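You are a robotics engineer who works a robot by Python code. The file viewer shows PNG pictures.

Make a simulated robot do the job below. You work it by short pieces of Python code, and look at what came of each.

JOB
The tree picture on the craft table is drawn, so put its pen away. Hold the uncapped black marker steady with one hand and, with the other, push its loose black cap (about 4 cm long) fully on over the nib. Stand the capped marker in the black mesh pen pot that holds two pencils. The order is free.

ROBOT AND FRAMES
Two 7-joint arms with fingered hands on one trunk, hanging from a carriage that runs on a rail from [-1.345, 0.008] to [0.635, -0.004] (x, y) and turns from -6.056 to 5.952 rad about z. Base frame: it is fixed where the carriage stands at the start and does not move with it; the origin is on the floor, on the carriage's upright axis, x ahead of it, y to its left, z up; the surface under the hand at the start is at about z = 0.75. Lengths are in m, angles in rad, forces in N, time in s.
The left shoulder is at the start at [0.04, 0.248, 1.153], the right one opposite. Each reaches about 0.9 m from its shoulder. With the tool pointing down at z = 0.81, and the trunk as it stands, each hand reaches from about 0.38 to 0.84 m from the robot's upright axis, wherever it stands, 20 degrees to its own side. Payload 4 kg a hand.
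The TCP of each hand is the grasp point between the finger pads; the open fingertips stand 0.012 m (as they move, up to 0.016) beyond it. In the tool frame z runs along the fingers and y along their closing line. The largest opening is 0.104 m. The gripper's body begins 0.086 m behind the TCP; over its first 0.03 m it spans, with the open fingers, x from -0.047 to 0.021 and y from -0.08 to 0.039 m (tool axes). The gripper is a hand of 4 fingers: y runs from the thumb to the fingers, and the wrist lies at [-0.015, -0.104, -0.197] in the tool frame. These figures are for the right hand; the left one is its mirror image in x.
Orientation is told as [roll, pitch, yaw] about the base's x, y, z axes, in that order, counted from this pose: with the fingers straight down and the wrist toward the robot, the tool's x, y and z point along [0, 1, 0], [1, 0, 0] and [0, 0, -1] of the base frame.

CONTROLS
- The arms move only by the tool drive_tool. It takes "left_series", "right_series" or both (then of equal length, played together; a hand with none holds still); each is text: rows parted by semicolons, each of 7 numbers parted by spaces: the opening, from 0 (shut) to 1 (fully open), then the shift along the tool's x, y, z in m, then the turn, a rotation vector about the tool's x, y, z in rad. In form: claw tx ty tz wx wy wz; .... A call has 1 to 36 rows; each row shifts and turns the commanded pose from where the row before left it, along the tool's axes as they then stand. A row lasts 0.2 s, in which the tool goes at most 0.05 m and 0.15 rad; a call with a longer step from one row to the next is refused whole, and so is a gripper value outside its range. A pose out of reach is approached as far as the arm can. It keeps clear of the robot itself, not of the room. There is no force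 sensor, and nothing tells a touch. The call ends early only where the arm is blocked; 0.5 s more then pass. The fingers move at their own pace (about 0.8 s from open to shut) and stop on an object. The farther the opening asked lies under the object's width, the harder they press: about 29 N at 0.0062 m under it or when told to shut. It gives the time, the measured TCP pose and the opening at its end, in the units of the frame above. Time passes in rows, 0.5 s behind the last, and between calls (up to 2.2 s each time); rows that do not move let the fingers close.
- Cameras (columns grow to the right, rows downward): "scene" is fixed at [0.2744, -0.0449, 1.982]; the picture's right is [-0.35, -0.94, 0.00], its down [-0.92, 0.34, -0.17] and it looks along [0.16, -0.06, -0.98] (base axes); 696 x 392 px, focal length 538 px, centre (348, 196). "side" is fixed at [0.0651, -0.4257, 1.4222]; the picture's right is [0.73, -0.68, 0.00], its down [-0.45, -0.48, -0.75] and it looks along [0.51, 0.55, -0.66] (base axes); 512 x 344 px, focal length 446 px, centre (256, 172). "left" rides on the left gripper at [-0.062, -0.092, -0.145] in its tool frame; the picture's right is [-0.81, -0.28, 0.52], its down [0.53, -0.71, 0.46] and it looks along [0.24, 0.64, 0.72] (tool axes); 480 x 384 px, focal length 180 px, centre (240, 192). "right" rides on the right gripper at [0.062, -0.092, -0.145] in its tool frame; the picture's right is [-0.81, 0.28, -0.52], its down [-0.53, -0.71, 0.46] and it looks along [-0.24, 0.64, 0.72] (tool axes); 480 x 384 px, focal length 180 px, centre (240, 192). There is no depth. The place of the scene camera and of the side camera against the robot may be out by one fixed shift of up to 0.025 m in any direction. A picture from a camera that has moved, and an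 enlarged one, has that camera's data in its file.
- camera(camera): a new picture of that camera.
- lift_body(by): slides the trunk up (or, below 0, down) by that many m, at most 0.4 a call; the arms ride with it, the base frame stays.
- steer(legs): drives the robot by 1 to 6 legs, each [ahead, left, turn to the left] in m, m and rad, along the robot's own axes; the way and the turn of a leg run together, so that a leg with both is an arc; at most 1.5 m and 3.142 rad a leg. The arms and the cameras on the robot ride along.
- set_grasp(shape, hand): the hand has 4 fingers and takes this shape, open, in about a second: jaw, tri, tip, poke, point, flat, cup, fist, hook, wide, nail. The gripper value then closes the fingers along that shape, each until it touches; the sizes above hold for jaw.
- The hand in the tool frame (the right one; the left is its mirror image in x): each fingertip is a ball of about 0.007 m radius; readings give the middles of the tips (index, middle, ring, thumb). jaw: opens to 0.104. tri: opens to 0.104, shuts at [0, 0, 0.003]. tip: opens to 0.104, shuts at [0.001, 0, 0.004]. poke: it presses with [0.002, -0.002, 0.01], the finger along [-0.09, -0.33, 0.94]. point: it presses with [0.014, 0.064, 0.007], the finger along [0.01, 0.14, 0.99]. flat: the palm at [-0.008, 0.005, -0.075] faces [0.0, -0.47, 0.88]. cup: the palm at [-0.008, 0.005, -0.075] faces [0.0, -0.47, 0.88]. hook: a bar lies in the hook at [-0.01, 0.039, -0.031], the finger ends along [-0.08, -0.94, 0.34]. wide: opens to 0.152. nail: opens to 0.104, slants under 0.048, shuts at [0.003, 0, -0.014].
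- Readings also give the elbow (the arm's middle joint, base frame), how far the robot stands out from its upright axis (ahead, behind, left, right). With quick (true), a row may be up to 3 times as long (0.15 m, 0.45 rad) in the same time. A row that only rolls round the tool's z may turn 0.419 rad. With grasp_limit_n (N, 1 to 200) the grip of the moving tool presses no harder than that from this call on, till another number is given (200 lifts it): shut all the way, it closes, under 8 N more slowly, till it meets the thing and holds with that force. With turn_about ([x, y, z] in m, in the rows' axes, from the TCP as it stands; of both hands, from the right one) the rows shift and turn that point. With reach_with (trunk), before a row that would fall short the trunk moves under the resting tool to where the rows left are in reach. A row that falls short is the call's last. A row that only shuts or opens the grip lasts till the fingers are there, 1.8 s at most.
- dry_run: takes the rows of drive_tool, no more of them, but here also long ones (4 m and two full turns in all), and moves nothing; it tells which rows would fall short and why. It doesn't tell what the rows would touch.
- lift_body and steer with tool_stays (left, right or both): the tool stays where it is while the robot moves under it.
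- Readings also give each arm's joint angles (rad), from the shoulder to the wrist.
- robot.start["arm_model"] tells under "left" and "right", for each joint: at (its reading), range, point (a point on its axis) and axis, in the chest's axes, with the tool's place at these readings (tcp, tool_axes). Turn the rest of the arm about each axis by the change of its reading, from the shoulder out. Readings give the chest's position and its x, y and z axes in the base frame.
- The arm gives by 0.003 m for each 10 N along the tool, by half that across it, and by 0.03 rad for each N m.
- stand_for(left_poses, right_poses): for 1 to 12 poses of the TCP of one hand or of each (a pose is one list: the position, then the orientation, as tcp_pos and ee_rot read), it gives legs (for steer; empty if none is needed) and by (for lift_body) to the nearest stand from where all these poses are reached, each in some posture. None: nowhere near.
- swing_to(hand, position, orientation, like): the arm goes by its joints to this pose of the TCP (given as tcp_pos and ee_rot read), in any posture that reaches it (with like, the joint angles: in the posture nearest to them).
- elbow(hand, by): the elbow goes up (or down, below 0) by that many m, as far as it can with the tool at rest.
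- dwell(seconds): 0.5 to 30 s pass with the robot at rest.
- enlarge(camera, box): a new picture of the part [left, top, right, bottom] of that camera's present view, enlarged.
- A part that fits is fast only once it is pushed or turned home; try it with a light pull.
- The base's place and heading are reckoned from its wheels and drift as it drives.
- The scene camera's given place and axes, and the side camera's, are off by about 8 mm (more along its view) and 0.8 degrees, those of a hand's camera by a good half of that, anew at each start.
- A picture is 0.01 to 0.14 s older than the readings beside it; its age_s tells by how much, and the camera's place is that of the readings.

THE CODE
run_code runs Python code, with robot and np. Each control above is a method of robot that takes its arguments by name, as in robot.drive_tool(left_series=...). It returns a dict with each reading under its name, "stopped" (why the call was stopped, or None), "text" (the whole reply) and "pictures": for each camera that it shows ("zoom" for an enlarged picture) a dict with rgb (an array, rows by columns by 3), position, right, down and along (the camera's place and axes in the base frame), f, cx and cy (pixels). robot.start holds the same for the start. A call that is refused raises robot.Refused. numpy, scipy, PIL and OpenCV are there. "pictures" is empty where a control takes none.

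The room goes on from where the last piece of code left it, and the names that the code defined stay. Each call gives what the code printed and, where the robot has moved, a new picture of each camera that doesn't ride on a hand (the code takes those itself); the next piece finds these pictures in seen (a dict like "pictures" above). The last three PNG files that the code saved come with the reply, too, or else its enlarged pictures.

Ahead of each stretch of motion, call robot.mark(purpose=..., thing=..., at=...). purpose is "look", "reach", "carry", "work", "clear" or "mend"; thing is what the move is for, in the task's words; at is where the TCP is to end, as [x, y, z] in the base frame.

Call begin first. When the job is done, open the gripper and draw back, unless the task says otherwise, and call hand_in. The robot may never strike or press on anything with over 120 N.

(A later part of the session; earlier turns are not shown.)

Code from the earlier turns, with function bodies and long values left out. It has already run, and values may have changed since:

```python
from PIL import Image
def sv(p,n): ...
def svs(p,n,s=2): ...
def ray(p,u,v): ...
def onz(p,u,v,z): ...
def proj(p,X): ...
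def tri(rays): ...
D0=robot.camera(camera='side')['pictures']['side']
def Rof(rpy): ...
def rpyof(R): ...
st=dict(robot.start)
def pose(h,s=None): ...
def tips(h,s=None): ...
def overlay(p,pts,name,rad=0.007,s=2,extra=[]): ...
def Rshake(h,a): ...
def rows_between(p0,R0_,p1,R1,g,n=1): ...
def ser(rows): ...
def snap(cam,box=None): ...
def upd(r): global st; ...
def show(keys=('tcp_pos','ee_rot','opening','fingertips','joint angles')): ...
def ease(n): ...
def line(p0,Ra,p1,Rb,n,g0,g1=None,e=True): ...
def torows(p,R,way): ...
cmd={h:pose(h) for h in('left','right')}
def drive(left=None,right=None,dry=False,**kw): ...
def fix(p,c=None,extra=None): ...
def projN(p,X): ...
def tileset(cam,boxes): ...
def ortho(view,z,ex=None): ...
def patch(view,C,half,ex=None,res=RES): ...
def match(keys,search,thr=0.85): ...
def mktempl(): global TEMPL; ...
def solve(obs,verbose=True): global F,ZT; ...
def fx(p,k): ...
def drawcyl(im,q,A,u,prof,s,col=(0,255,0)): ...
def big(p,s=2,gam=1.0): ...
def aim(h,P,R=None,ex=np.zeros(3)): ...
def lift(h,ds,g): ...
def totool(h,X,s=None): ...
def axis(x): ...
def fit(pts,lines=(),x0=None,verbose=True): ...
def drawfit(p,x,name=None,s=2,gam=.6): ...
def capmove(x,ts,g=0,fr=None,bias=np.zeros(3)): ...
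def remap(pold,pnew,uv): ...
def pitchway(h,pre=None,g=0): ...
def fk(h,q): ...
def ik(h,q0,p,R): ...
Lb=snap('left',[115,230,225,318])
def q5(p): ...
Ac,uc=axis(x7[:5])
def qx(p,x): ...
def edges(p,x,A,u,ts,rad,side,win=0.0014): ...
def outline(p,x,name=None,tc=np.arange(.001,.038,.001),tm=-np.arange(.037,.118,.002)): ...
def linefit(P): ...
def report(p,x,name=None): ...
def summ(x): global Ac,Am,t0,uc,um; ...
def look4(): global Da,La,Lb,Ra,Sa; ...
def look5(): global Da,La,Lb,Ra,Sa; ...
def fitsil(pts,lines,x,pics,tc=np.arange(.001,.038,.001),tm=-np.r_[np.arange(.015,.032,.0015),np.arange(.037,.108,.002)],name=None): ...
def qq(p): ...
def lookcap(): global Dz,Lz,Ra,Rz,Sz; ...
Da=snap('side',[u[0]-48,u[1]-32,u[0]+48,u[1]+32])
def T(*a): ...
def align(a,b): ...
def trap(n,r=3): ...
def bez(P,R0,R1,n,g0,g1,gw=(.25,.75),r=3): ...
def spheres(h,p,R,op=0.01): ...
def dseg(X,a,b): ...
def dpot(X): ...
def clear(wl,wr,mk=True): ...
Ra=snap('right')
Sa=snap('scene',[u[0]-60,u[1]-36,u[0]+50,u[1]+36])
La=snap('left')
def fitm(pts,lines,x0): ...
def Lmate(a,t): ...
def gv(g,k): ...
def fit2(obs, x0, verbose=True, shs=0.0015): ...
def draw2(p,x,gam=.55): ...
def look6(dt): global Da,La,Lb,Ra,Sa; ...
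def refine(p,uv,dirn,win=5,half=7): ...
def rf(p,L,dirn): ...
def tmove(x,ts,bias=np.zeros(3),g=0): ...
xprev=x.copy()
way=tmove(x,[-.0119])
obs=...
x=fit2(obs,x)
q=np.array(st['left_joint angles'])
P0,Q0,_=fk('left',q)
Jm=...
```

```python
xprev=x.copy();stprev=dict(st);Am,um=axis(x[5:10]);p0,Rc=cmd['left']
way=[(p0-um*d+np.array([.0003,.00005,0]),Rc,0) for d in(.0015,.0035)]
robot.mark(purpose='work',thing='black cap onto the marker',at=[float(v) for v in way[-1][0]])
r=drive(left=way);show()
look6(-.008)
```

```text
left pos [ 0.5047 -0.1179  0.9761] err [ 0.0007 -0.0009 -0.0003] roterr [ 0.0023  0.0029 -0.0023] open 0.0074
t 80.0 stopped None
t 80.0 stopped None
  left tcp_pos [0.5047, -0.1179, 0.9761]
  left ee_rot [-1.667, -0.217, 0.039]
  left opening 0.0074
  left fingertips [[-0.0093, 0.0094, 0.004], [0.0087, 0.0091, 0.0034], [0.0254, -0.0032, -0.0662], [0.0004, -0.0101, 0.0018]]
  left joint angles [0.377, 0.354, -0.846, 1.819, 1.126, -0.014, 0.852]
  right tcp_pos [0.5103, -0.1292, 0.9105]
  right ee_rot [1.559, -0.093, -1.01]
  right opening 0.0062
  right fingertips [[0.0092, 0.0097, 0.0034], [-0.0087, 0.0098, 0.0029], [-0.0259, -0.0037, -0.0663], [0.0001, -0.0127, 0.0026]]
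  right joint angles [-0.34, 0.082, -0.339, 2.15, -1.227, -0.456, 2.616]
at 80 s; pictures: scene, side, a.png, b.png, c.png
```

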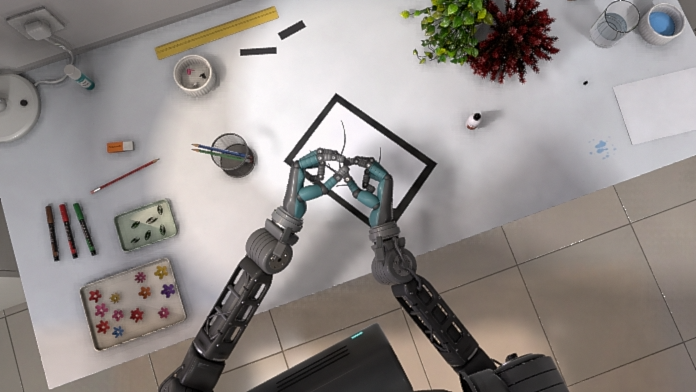

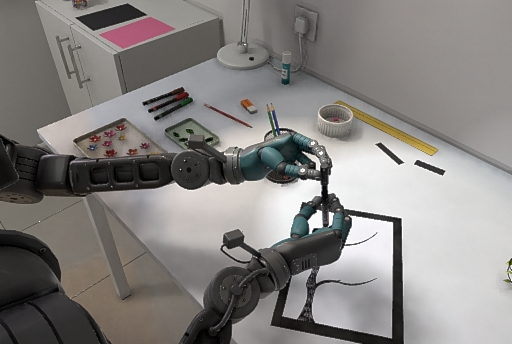

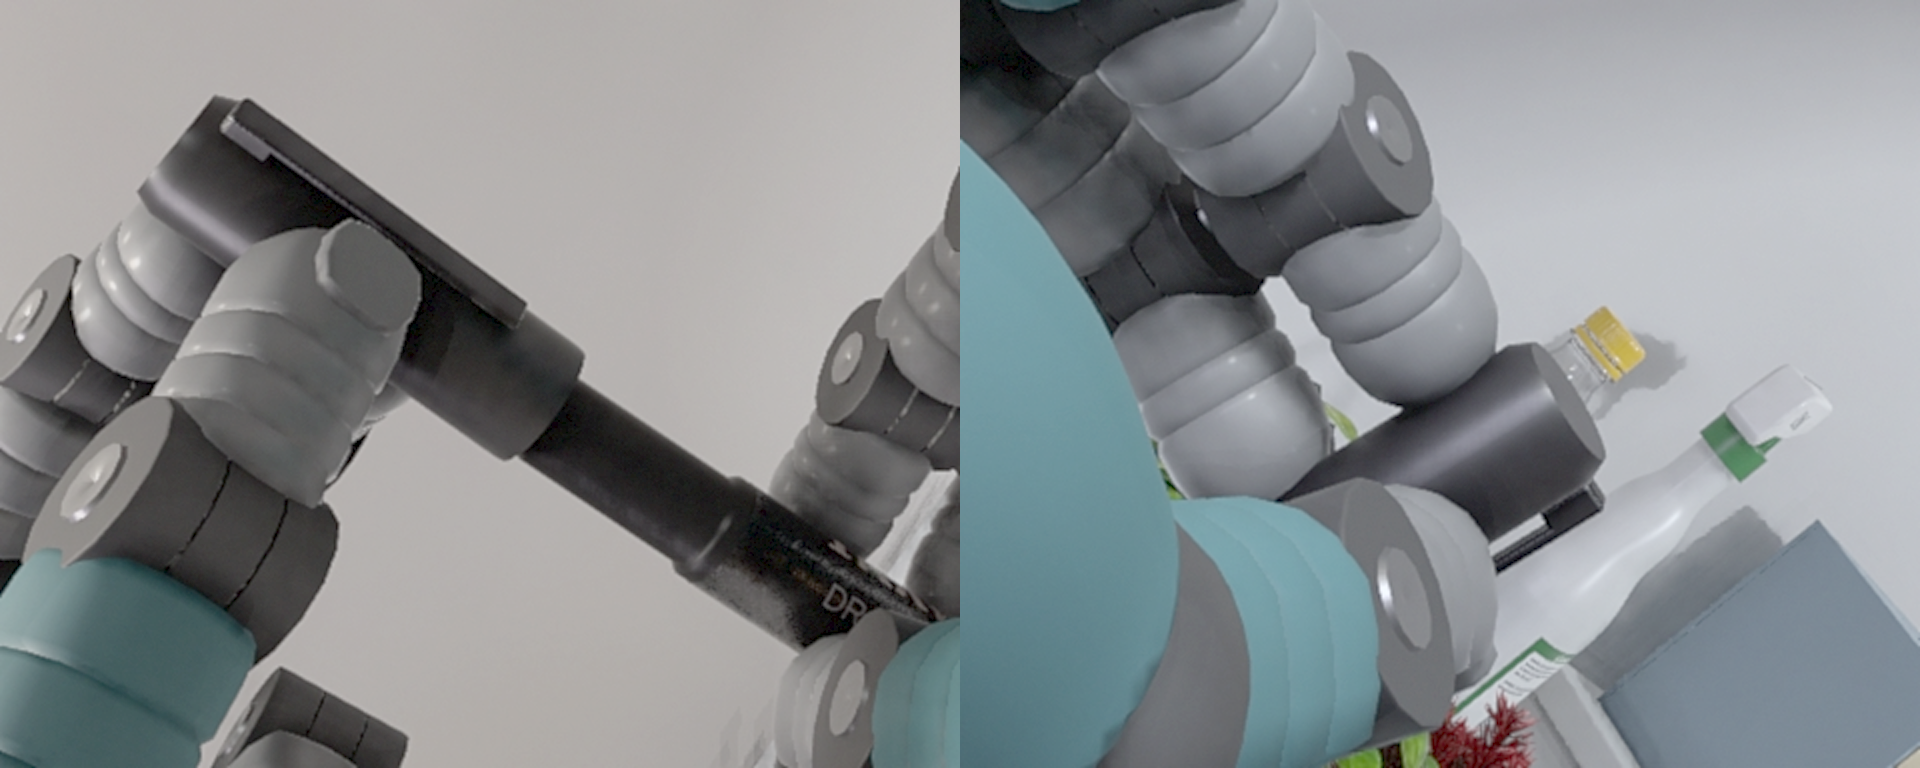

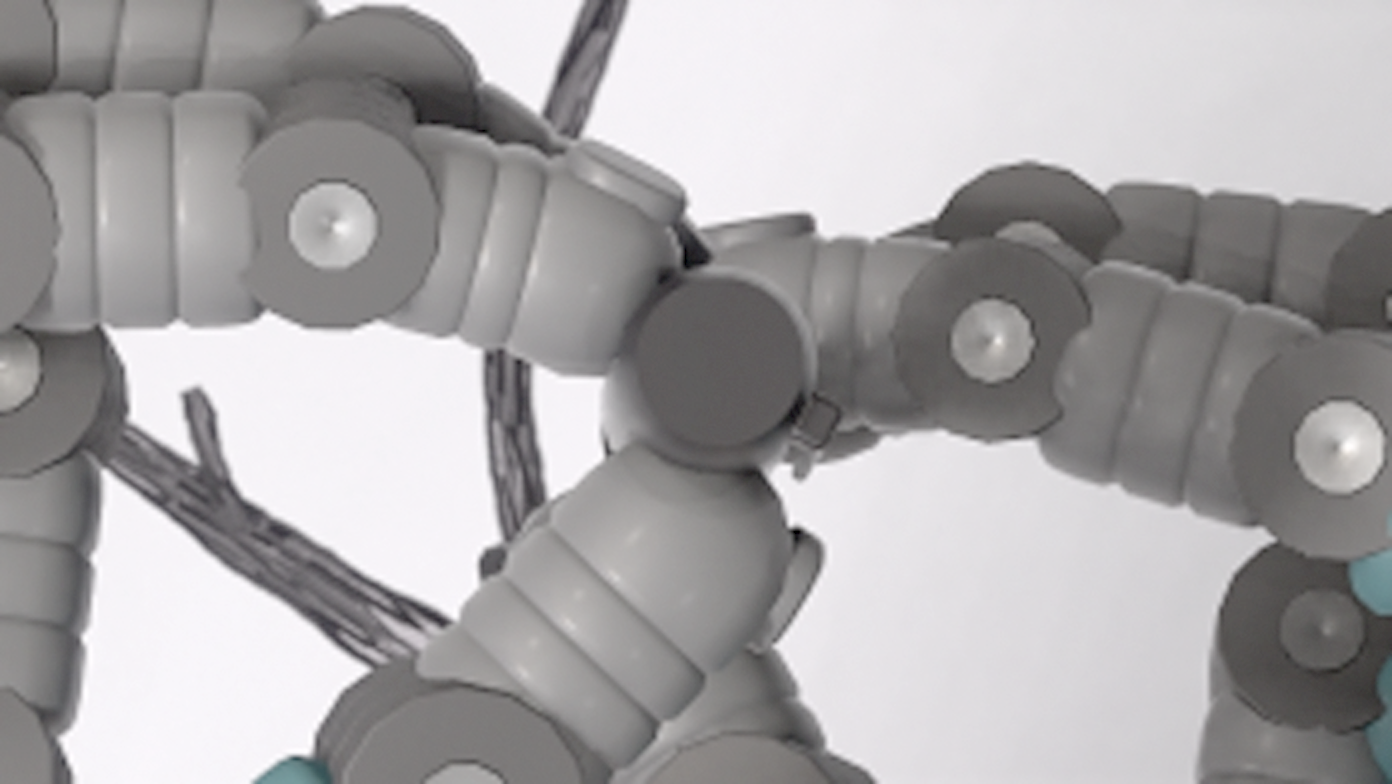

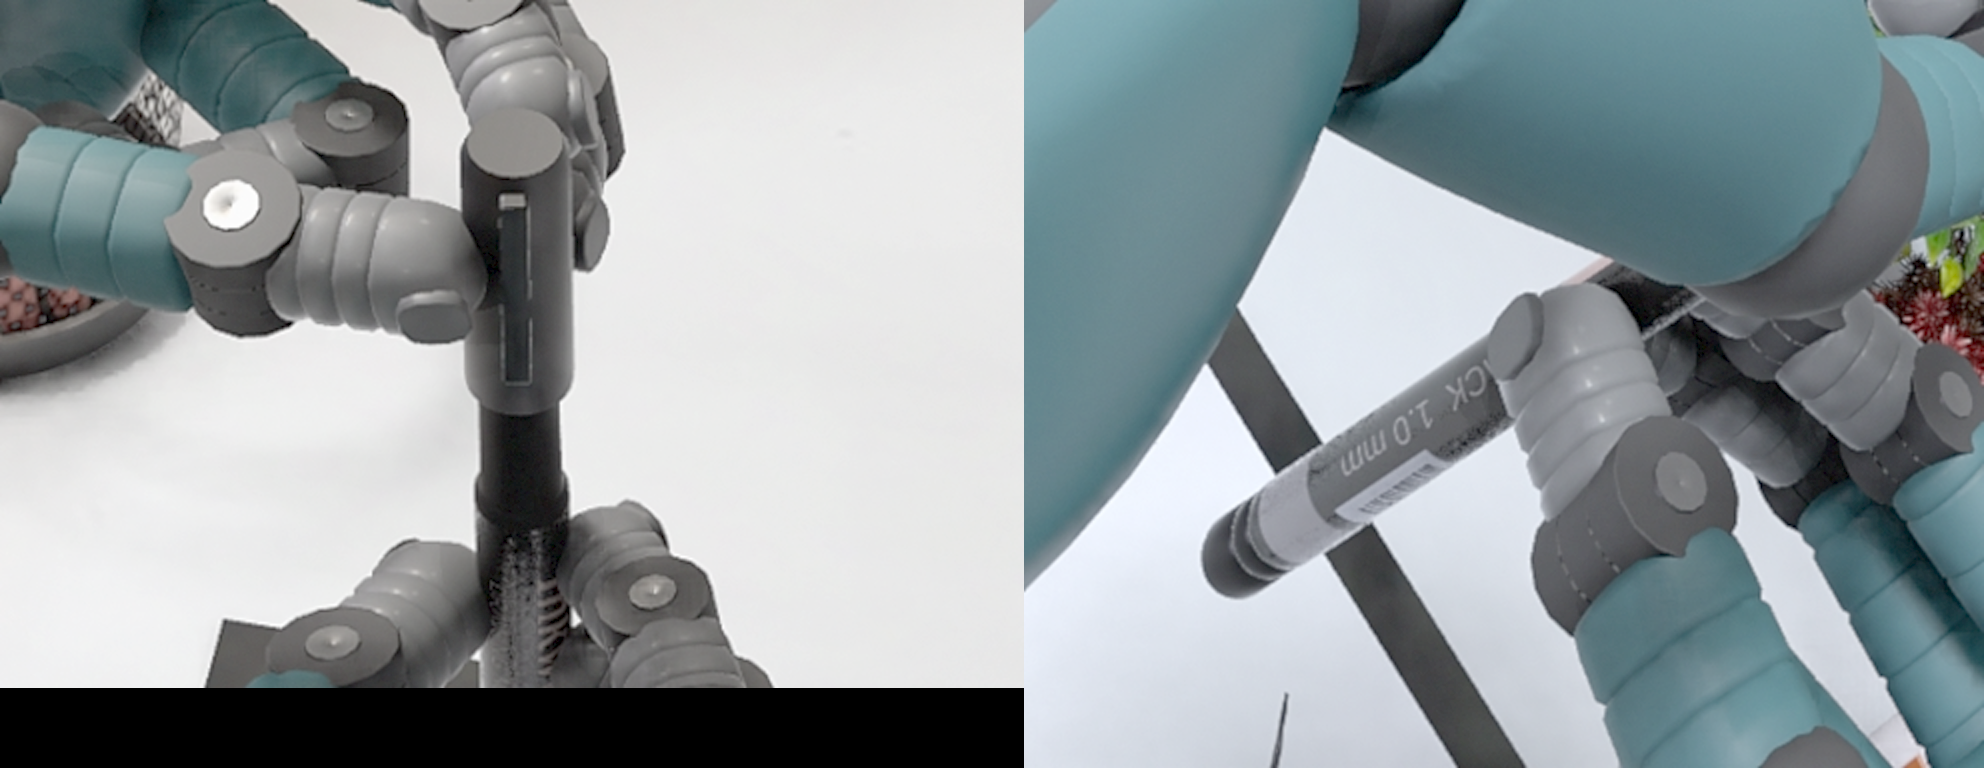

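```python
obs=[('p',Ra,'c',0,(547,406.5),.00015),('s',Ra,'c','rc',rf(Ra,[(573,344),(540,320),(492,451),(455,424),(415,395)],(378,266)),.0001),('p',Ra,'c','L',(177.5,144),.0003),
 ('s',Ra,'m','rn',rf(Ra,[(600,393),(660,433),(718,472),(540,470),(600,511),(660,552)],(378,253)),.0001),('s',Ra,'m','rb',rf(Ra,[(760,487),(700,585),(745,616),(790,646)],(378,253)),.00012),('p',Ra,'m','tc',(715,529),.0004),
 ('p',Da,'c','L',(514,143),.00015),('s',Da,'c','rc',rf(Da,[(462,190),(466,357),(572,292),(574,357)],(.025,1)),.00012),('a',Da,'c',0,'rc',[(520,415),(489,409),(554,407)],.0002),
 ('s',Da,'m','rn',rf(Da,[(478,428),(480,468),(559,420),(561,460)],(.04,1)),.00012),('s',Da,'m','rb',rf(Da,[(475,510),(477,540),(569,498),(484,670)],(.04,1)),.00015),('a',Da,'m',-.0358,'rb',[(522,531)],.0005),
 ('p',Sa,'c','L',(718,362),.0001),('a',Sa,'c',0,'rc',[(603,405),(607,432)],.0002),('p',La,'c','L',(607,401),.0003),('s',La,'c','rc',rf(La,[(355,455),(555,527)],(1,-.62)),.0004),
 ('s',Lb,'m','rb',rf(Lb,[(240,478),(340,414),(440,353),(300,548),(380,497),(470,440)],(1,-.63)),.0002),('p',Lb,'m','tt',(208,560),.001)]
x=fit2(obs,x);summ(x);print('cap moved',x[:3]-xprev[:3],'marker moved',x[5:10]-xprev[5:10],x[10:22].round(4))
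R_=snap('right');u=proj(qx(R_,x),Ac);Rz=snap('right',[u[0]-20,u[1]-16,u[0]+20,u[1]+16]);u=proj(qx(D0|{'cam':'side'},x),Ac);Dz=snap('side',[u[0]-15,u[1]-10,u[0]+15,u[1]+10])
Image.fromarray(np.hstack([big(Rz,2,.45),np.pad(big(Dz,2,.45),((0,80),(0,0),(0,0)))])).save('a.png')
```

```text
res [ 0.7 -0.5  0.2  0.2  0.8  0.4 -0.2 -0.2 -0.6 -1.1 -0.2  0.7 -0.7 -0.2  0.6  0.3 -0.   0.  -0.3 -0.  -0.1 -0.7  0.2 -0.8  0.4 -0.1  0.3  0.5  0.  -0.3  0.2
  1.  -0.2  1.  -0.1 -0.3  0.4  0.4  0.2 -0.2 -0.   0.1  0.3  0.3  0.2  0.3 -0.2  1.1 -0.  -0.3  0.8 -0.1 -0.  -0.6  0.3 -0.1 -1.3 -0.1  1.   0.9  0.3 -0.3
  0.3 -0.2 -0.6  0.1 -0.1  0.3  1.4  0.   1.4  1.4  0.   0.1 -0.5]
{'L': 0.0409, 'rc': 0.00651, 'rt': 0.0054, 'rn': 0.00488, 'rb': 0.00581, 'tn': -0.0128, 'tc': -0.03443, 'tt': -0.11996}
+- [0.0002 0.0001 0.0006 0.0066 0.0043]
depth -0.012776877282528118 offset [-0.0006 -0.0007 -0.0001] uc [-0.1552  0.0185  0.9877] um [-0.1336  0.0431  0.9901] 1.8786935463666936
cap in left tool [ 0.0235 -0.0028  0.0034] [-0.0173 -0.0002  0.0063]
marker in right tool -0.035 [ 0.0201 -0.0007 -0.0001]
marker in right tool -0.08 [-0.0247 -0.      0.0045]
cap moved [ 0.0006  0.     -0.0031] marker moved [ 0.001   0.0002 -0.0012  0.0165  0.002 ] [-0.0002 -0.0019 -0.0001  0.0015  0.0013  0.0005 -0.0004  0.0004 -0.0003 -0.0009  0.0001 -0.0002]
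at 80 s; pictures: a.png
```

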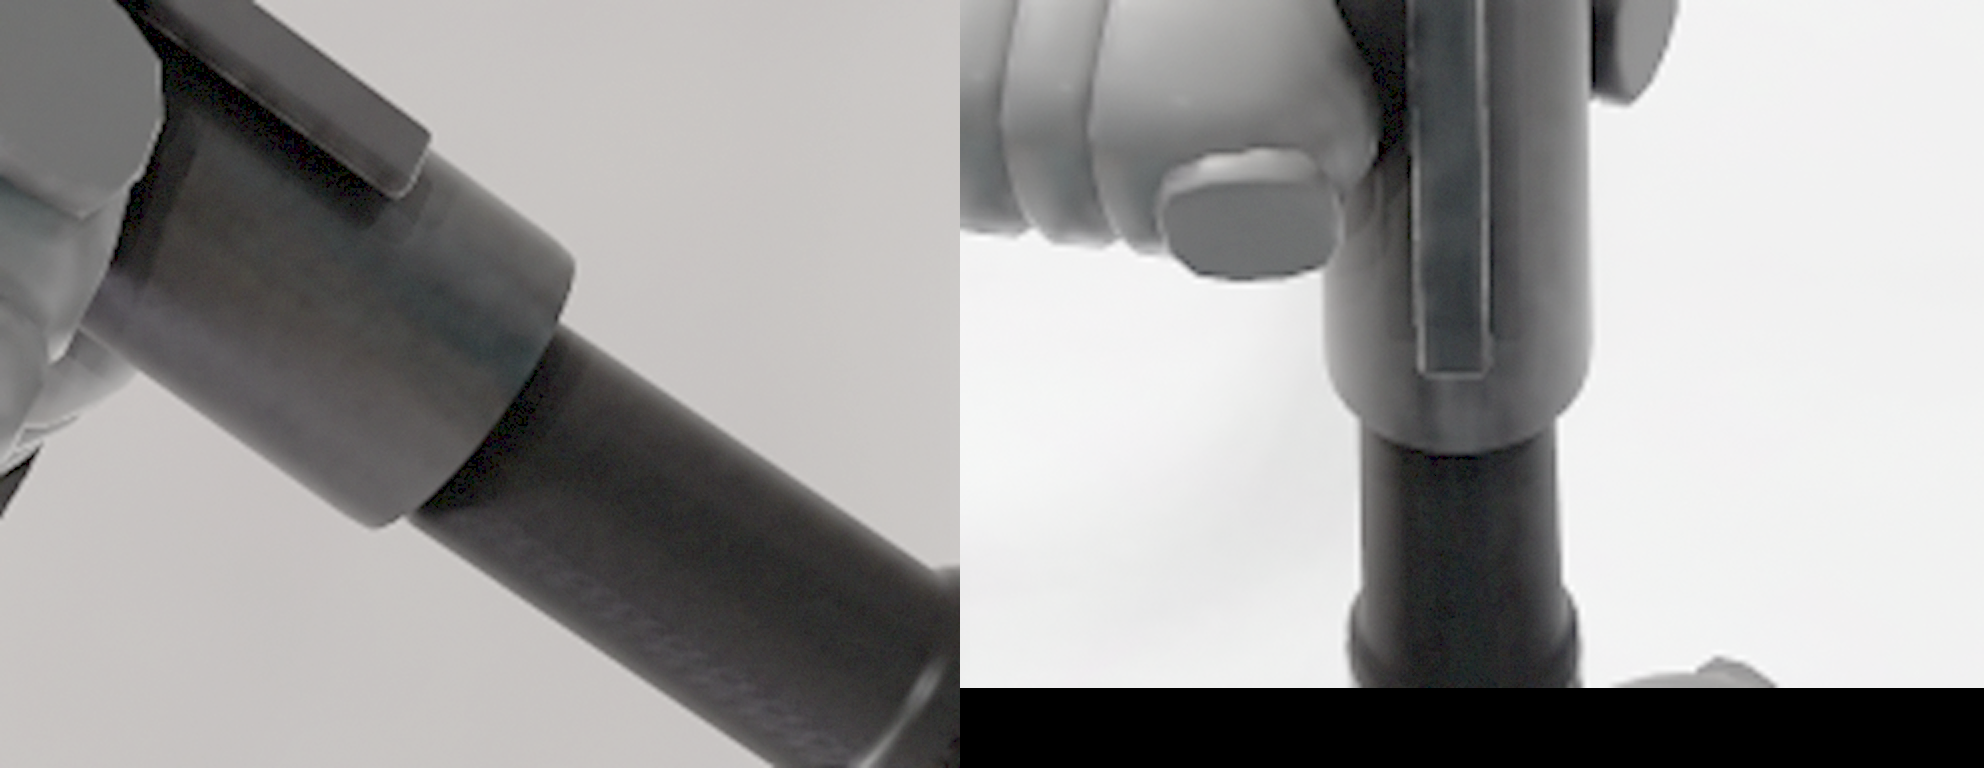

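```python
xprev=x.copy();stprev=dict(st);Am,um=axis(x[5:10]);p0,Rc=cmd['left']
way=[(p0+np.array([.001,.0012,.0001])*f,Rc,0) for f in(.5,1)]
robot.mark(purpose='work',thing='black cap onto the marker',at=[float(v) for v in way[-1][0]])
r=drive(left=way);show()
look6(-.008)
```

```text
left pos [ 0.5045 -0.1151  0.9763] err [-0.0005  0.0007 -0.0002] roterr [ 0.0023  0.0009 -0.0043] open 0.0074
t 80.6 stopped None
t 80.6 stopped None
  left tcp_pos [0.5045, -0.1151, 0.9763]
  left ee_rot [-1.667, -0.219, 0.037]
  left opening 0.0074
  left fingertips [[-0.0093, 0.0094, 0.004], [0.0087, 0.0091, 0.0034], [0.0254, -0.0032, -0.0662], [0.0004, -0.0101, 0.0018]]
  left joint angles [0.382, 0.361, -0.852, 1.819, 1.131, -0.009, 0.855]
  right tcp_pos [0.5113, -0.1297, 0.9111]
  right ee_rot [1.559, -0.093, -1.01]
  right opening 0.0062
  right fingertips [[0.0092, 0.0097, 0.0034], [-0.0087, 0.0098, 0.0029], [-0.0259, -0.0037, -0.0663], [0.0001, -0.0127, 0.0026]]
  right joint angles [-0.339, 0.082, -0.339, 2.15, -1.227, -0.456, 2.616]
at 81 s; pictures: scene, side, a.png, b.png, c.png
```

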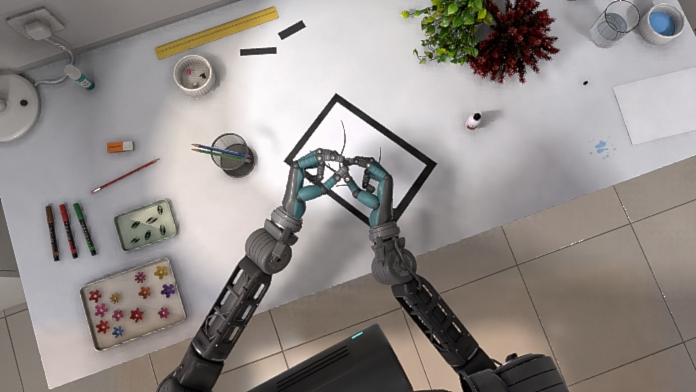

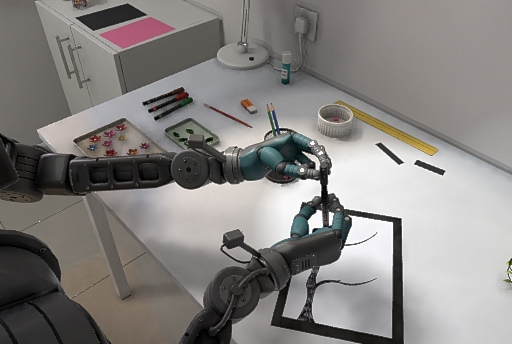

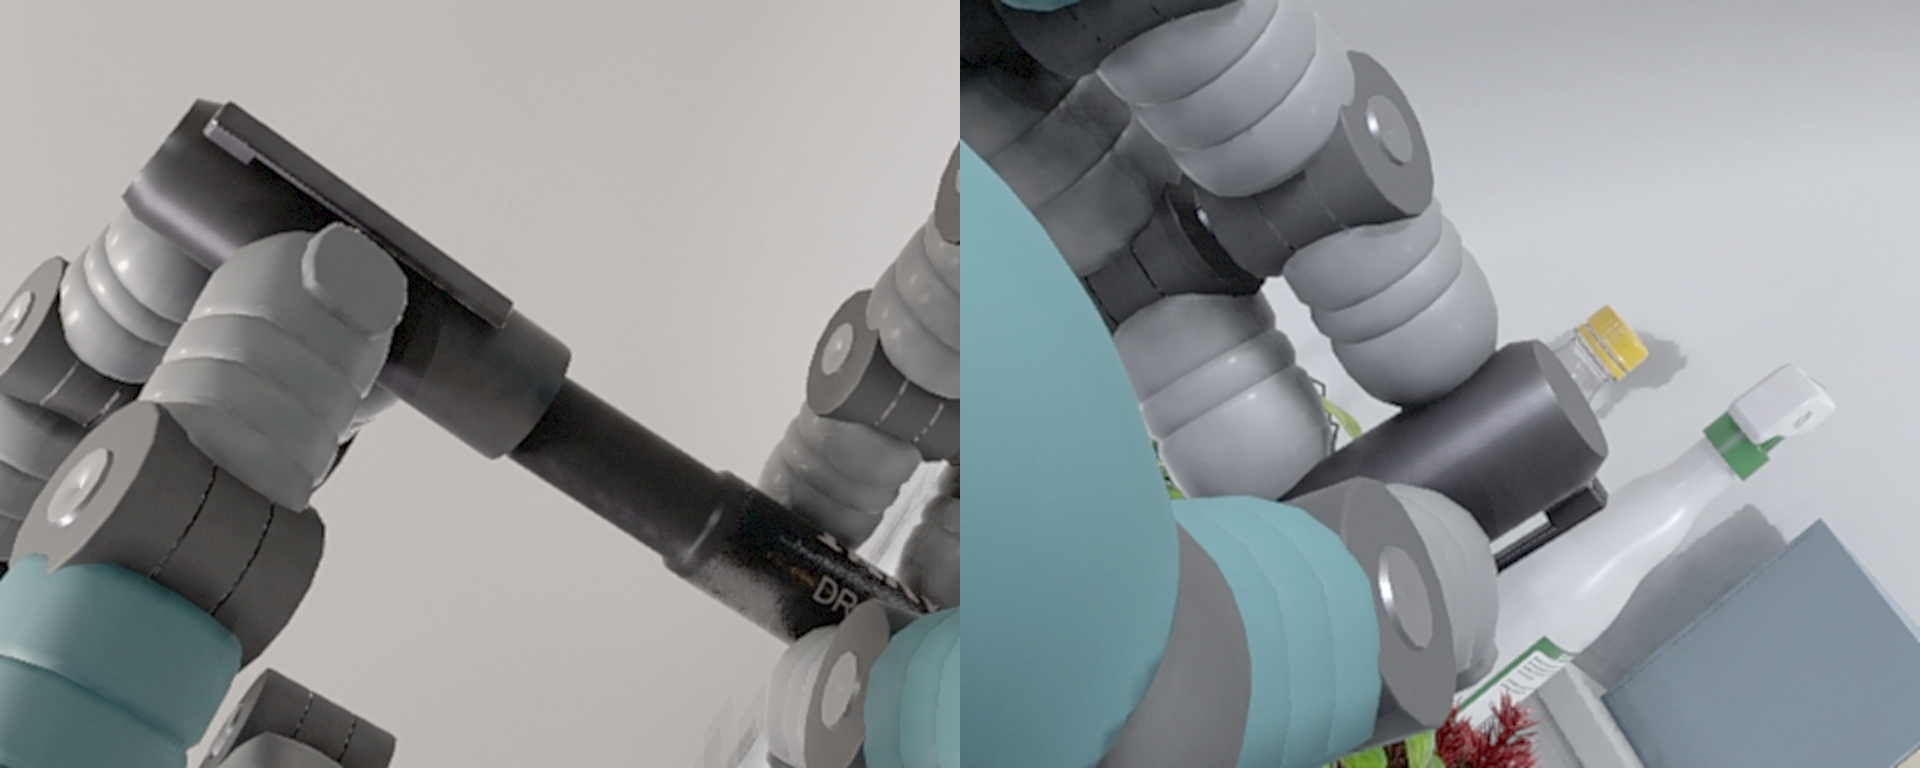

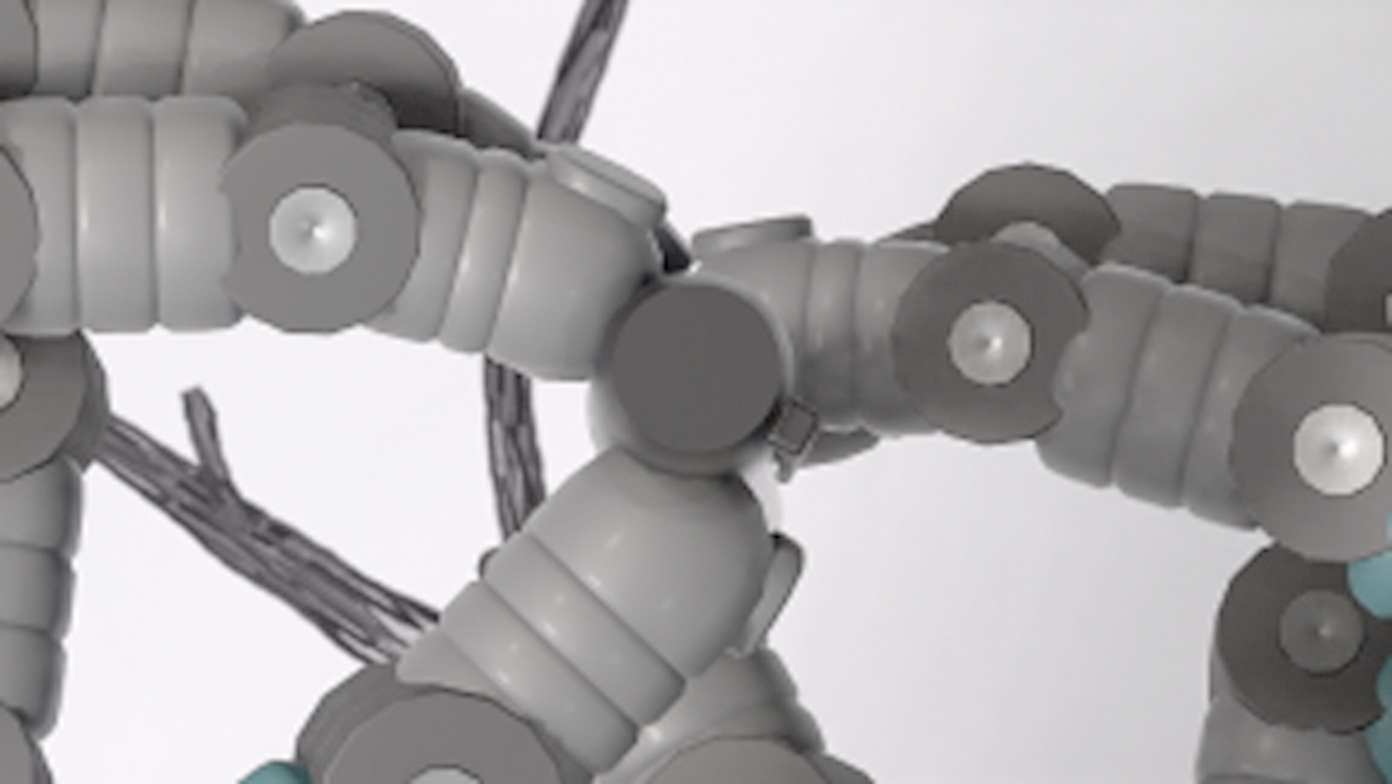

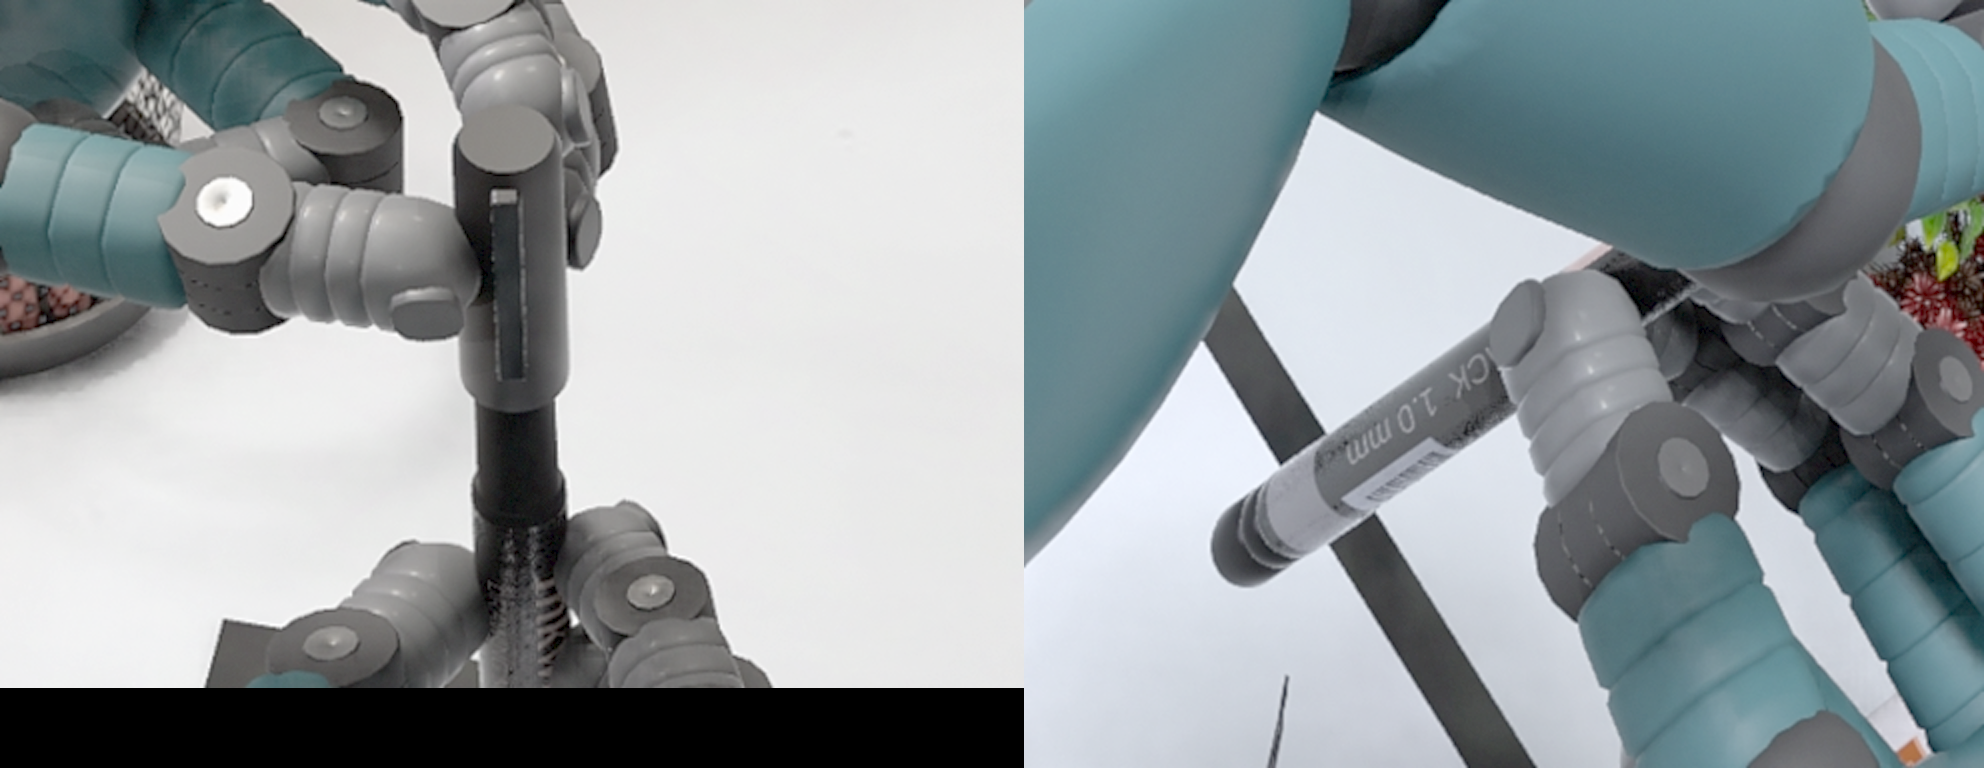

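```python
obs=[('p',Ra,'c',0,(533,406),.00015),('s',Ra,'c','rc',rf(Ra,[(560,343),(526,319),(478,451),(441,424),(401,395)],(378,266)),.0001),('p',Ra,'c','L',(161,147),.0003),
 ('s',Ra,'m','rn',rf(Ra,[(590,389),(650,428),(708,466),(530,467),(590,507),(650,547)],(378,248)),.0001),('s',Ra,'m','rb',rf(Ra,[(750,481),(690,579),(735,609),(778,637)],(378,248)),.00012),('p',Ra,'m','tc',(705,523),.0004),
 ('p',Da,'c','L',(506,138),.00015),('s',Da,'c','rc',rf(Da,[(454,187),(460,355),(566,290),(569,355)],(.035,1)),.00012),('a',Da,'c',0,'rc',[(515,412),(484,406),(549,404)],.0002),
 ('s',Da,'m','rn',rf(Da,[(475,425),(477,462),(555,416),(558,456)],(.05,1)),.00012),('s',Da,'m','rb',rf(Da,[(473,507),(475,540),(566,495),(483,670)],(.05,1)),.00015),('a',Da,'m',-.0358,'rb',[(520,528)],.0005),
 ('p',Sa,'c','L',(695,369),.0001),('a',Sa,'c',0,'rc',[(587,408),(594,440)],.0002),('p',La,'c','L',(610,400),.0003),('s',La,'c','rc',rf(La,[(355,455),(555,527)],(1,-.62)),.0004),
 ('s',Lb,'m','rb',rf(Lb,[(250,465),(350,400),(445,340),(305,536),(385,485),(470,430)],(1,-.64)),.0002),('p',Lb,'m','tt',(217,547),.001)]
x=fit2(obs,x);summ(x);print('cap moved',x[:3]-xprev[:3],'marker moved',x[5:10]-xprev[5:10],x[10:22].round(4))
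R_=snap('right');u=proj(qx(R_,x),Ac);Rz=snap('right',[u[0]-20,u[1]-16,u[0]+20,u[1]+16]);u=proj(qx(D0|{'cam':'side'},x),Ac);Dz=snap('side',[u[0]-15,u[1]-10,u[0]+15,u[1]+10])
Image.fromarray(np.hstack([big(Rz,2,.45),np.pad(big(Dz,2,.45),((0,80),(0,0),(0,0)))])).save('a.png')
```

```text
res [ 0.1  0.3  0.4  0.2  0.7  0.3 -0.3 -0.1 -0.6 -1.1 -0.3  0.8 -0.6  0.   0.7  0.3 -0.  -0.5 -0.1  0.2 -0.2 -0.6  0.1 -0.8  0.4 -0.4  0.5  0.3 -0.1 -0.4  0.1
  0.8 -0.1  0.6 -0.4 -0.3  0.4  0.5  0.5 -0.3  0.1 -0.1  0.7  0.5  0.3  0.6 -0.4  1.5 -0.3 -0.3  0.6  0.3  0.1 -0.8  0.2 -0.2 -1.6 -0.3  1.1  1.   0.5 -0.3
  0.4 -0.1 -0.6  0.1 -0.1  0.5  1.4  0.   1.4  1.3  0.  -0.1 -0.6]
{'L': 0.04095, 'rc': 0.00651, 'rt': 0.0054, 'rn': 0.00487, 'rb': 0.00579, 'tn': -0.0128, 'tc': -0.03454, 'tt': -0.12006}
+- [0.0002 0.0001 0.0006 0.0066 0.0043]
depth -0.012975267202145419 offset [-0.0006 -0.0006 -0.    ] uc [-0.1556  0.0306  0.9873] um [-0.128   0.0598  0.99  ] 2.309214579381913
cap in left tool [ 0.0237 -0.0023  0.0046] [-0.0171  0.0003  0.007 ]
marker in right tool -0.035 [ 0.0195 -0.0022 -0.0005]
marker in right tool -0.08 [-0.0254 -0.0011  0.0035]
cap moved [ 0.0002  0.0011 -0.0002] marker moved [0.0002 0.0013 0.     0.0056 0.0169] [-0.0003 -0.0024 -0.0004  0.0016  0.0015  0.0007 -0.0004  0.0006 -0.0001 -0.0008  0.0002 -0.0002]
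at 81 s; pictures: a.png
```

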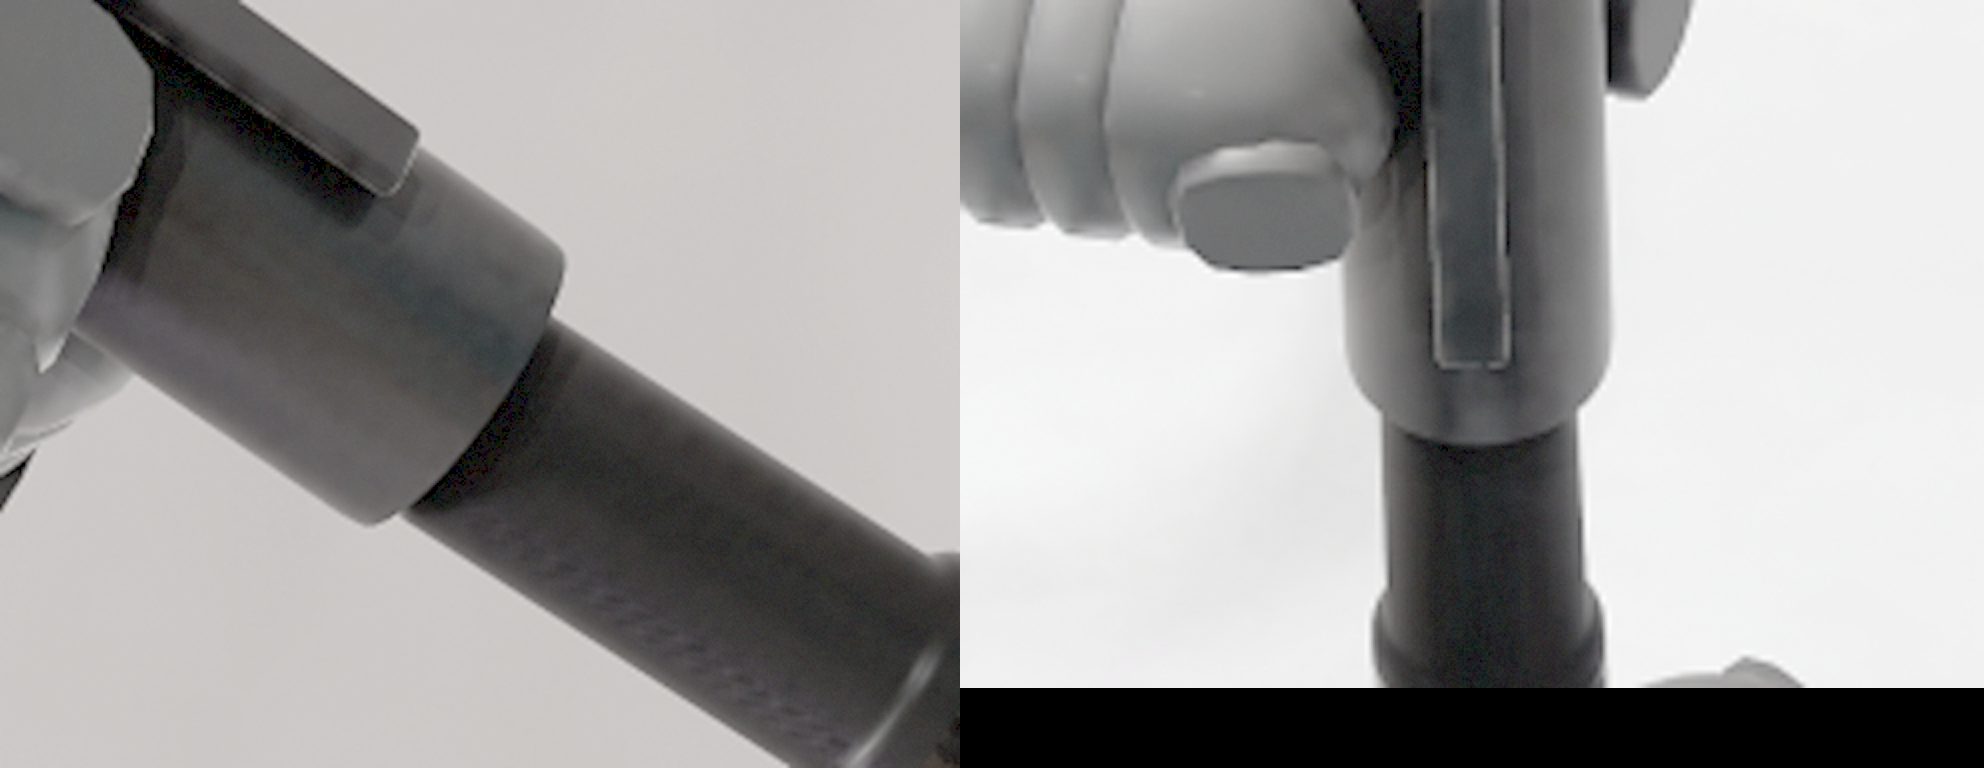

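```python
xprev=x.copy();stprev=dict(st);Am,um=axis(x[5:10]);p0,Rc=cmd['left']
way=[(p0+um*.0008*f,Rc,0) for f in(.5,1)]
robot.mark(purpose='work',thing='black cap onto the marker',at=[float(v) for v in way[-1][0]])
r=drive(left=way);show()
look6(-.008)
```

```text
left pos [ 0.5045 -0.1152  0.9763] err [-0.0004  0.0005 -0.001 ] roterr [ 0.0023  0.0009 -0.0043] open 0.0074
t 81.0 stopped None
t 81.0 stopped None
  left tcp_pos [0.5045, -0.1152, 0.9763]
  left ee_rot [-1.667, -0.219, 0.037]
  left opening 0.0074
  left fingertips [[-0.0093, 0.0094, 0.004], [0.0087, 0.0091, 0.0034], [0.0254, -0.0032, -0.0662], [0.0004, -0.0101, 0.0018]]
  left joint angles [0.382, 0.361, -0.852, 1.819, 1.131, -0.009, 0.855]
  right tcp_pos [0.5113, -0.1297, 0.9111]
  right ee_rot [1.559, -0.093, -1.01]
  right opening 0.0062
  right fingertips [[0.0092, 0.0097, 0.0034], [-0.0087, 0.0098, 0.0029], [-0.0259, -0.0037, -0.0663], [-0.0004, -0.0118, 0.0028]]
  right joint angles [-0.339, 0.082, -0.339, 2.15, -1.227, -0.456, 2.616]
at 81 s; pictures: scene, side, a.png, b.png, c.png
```

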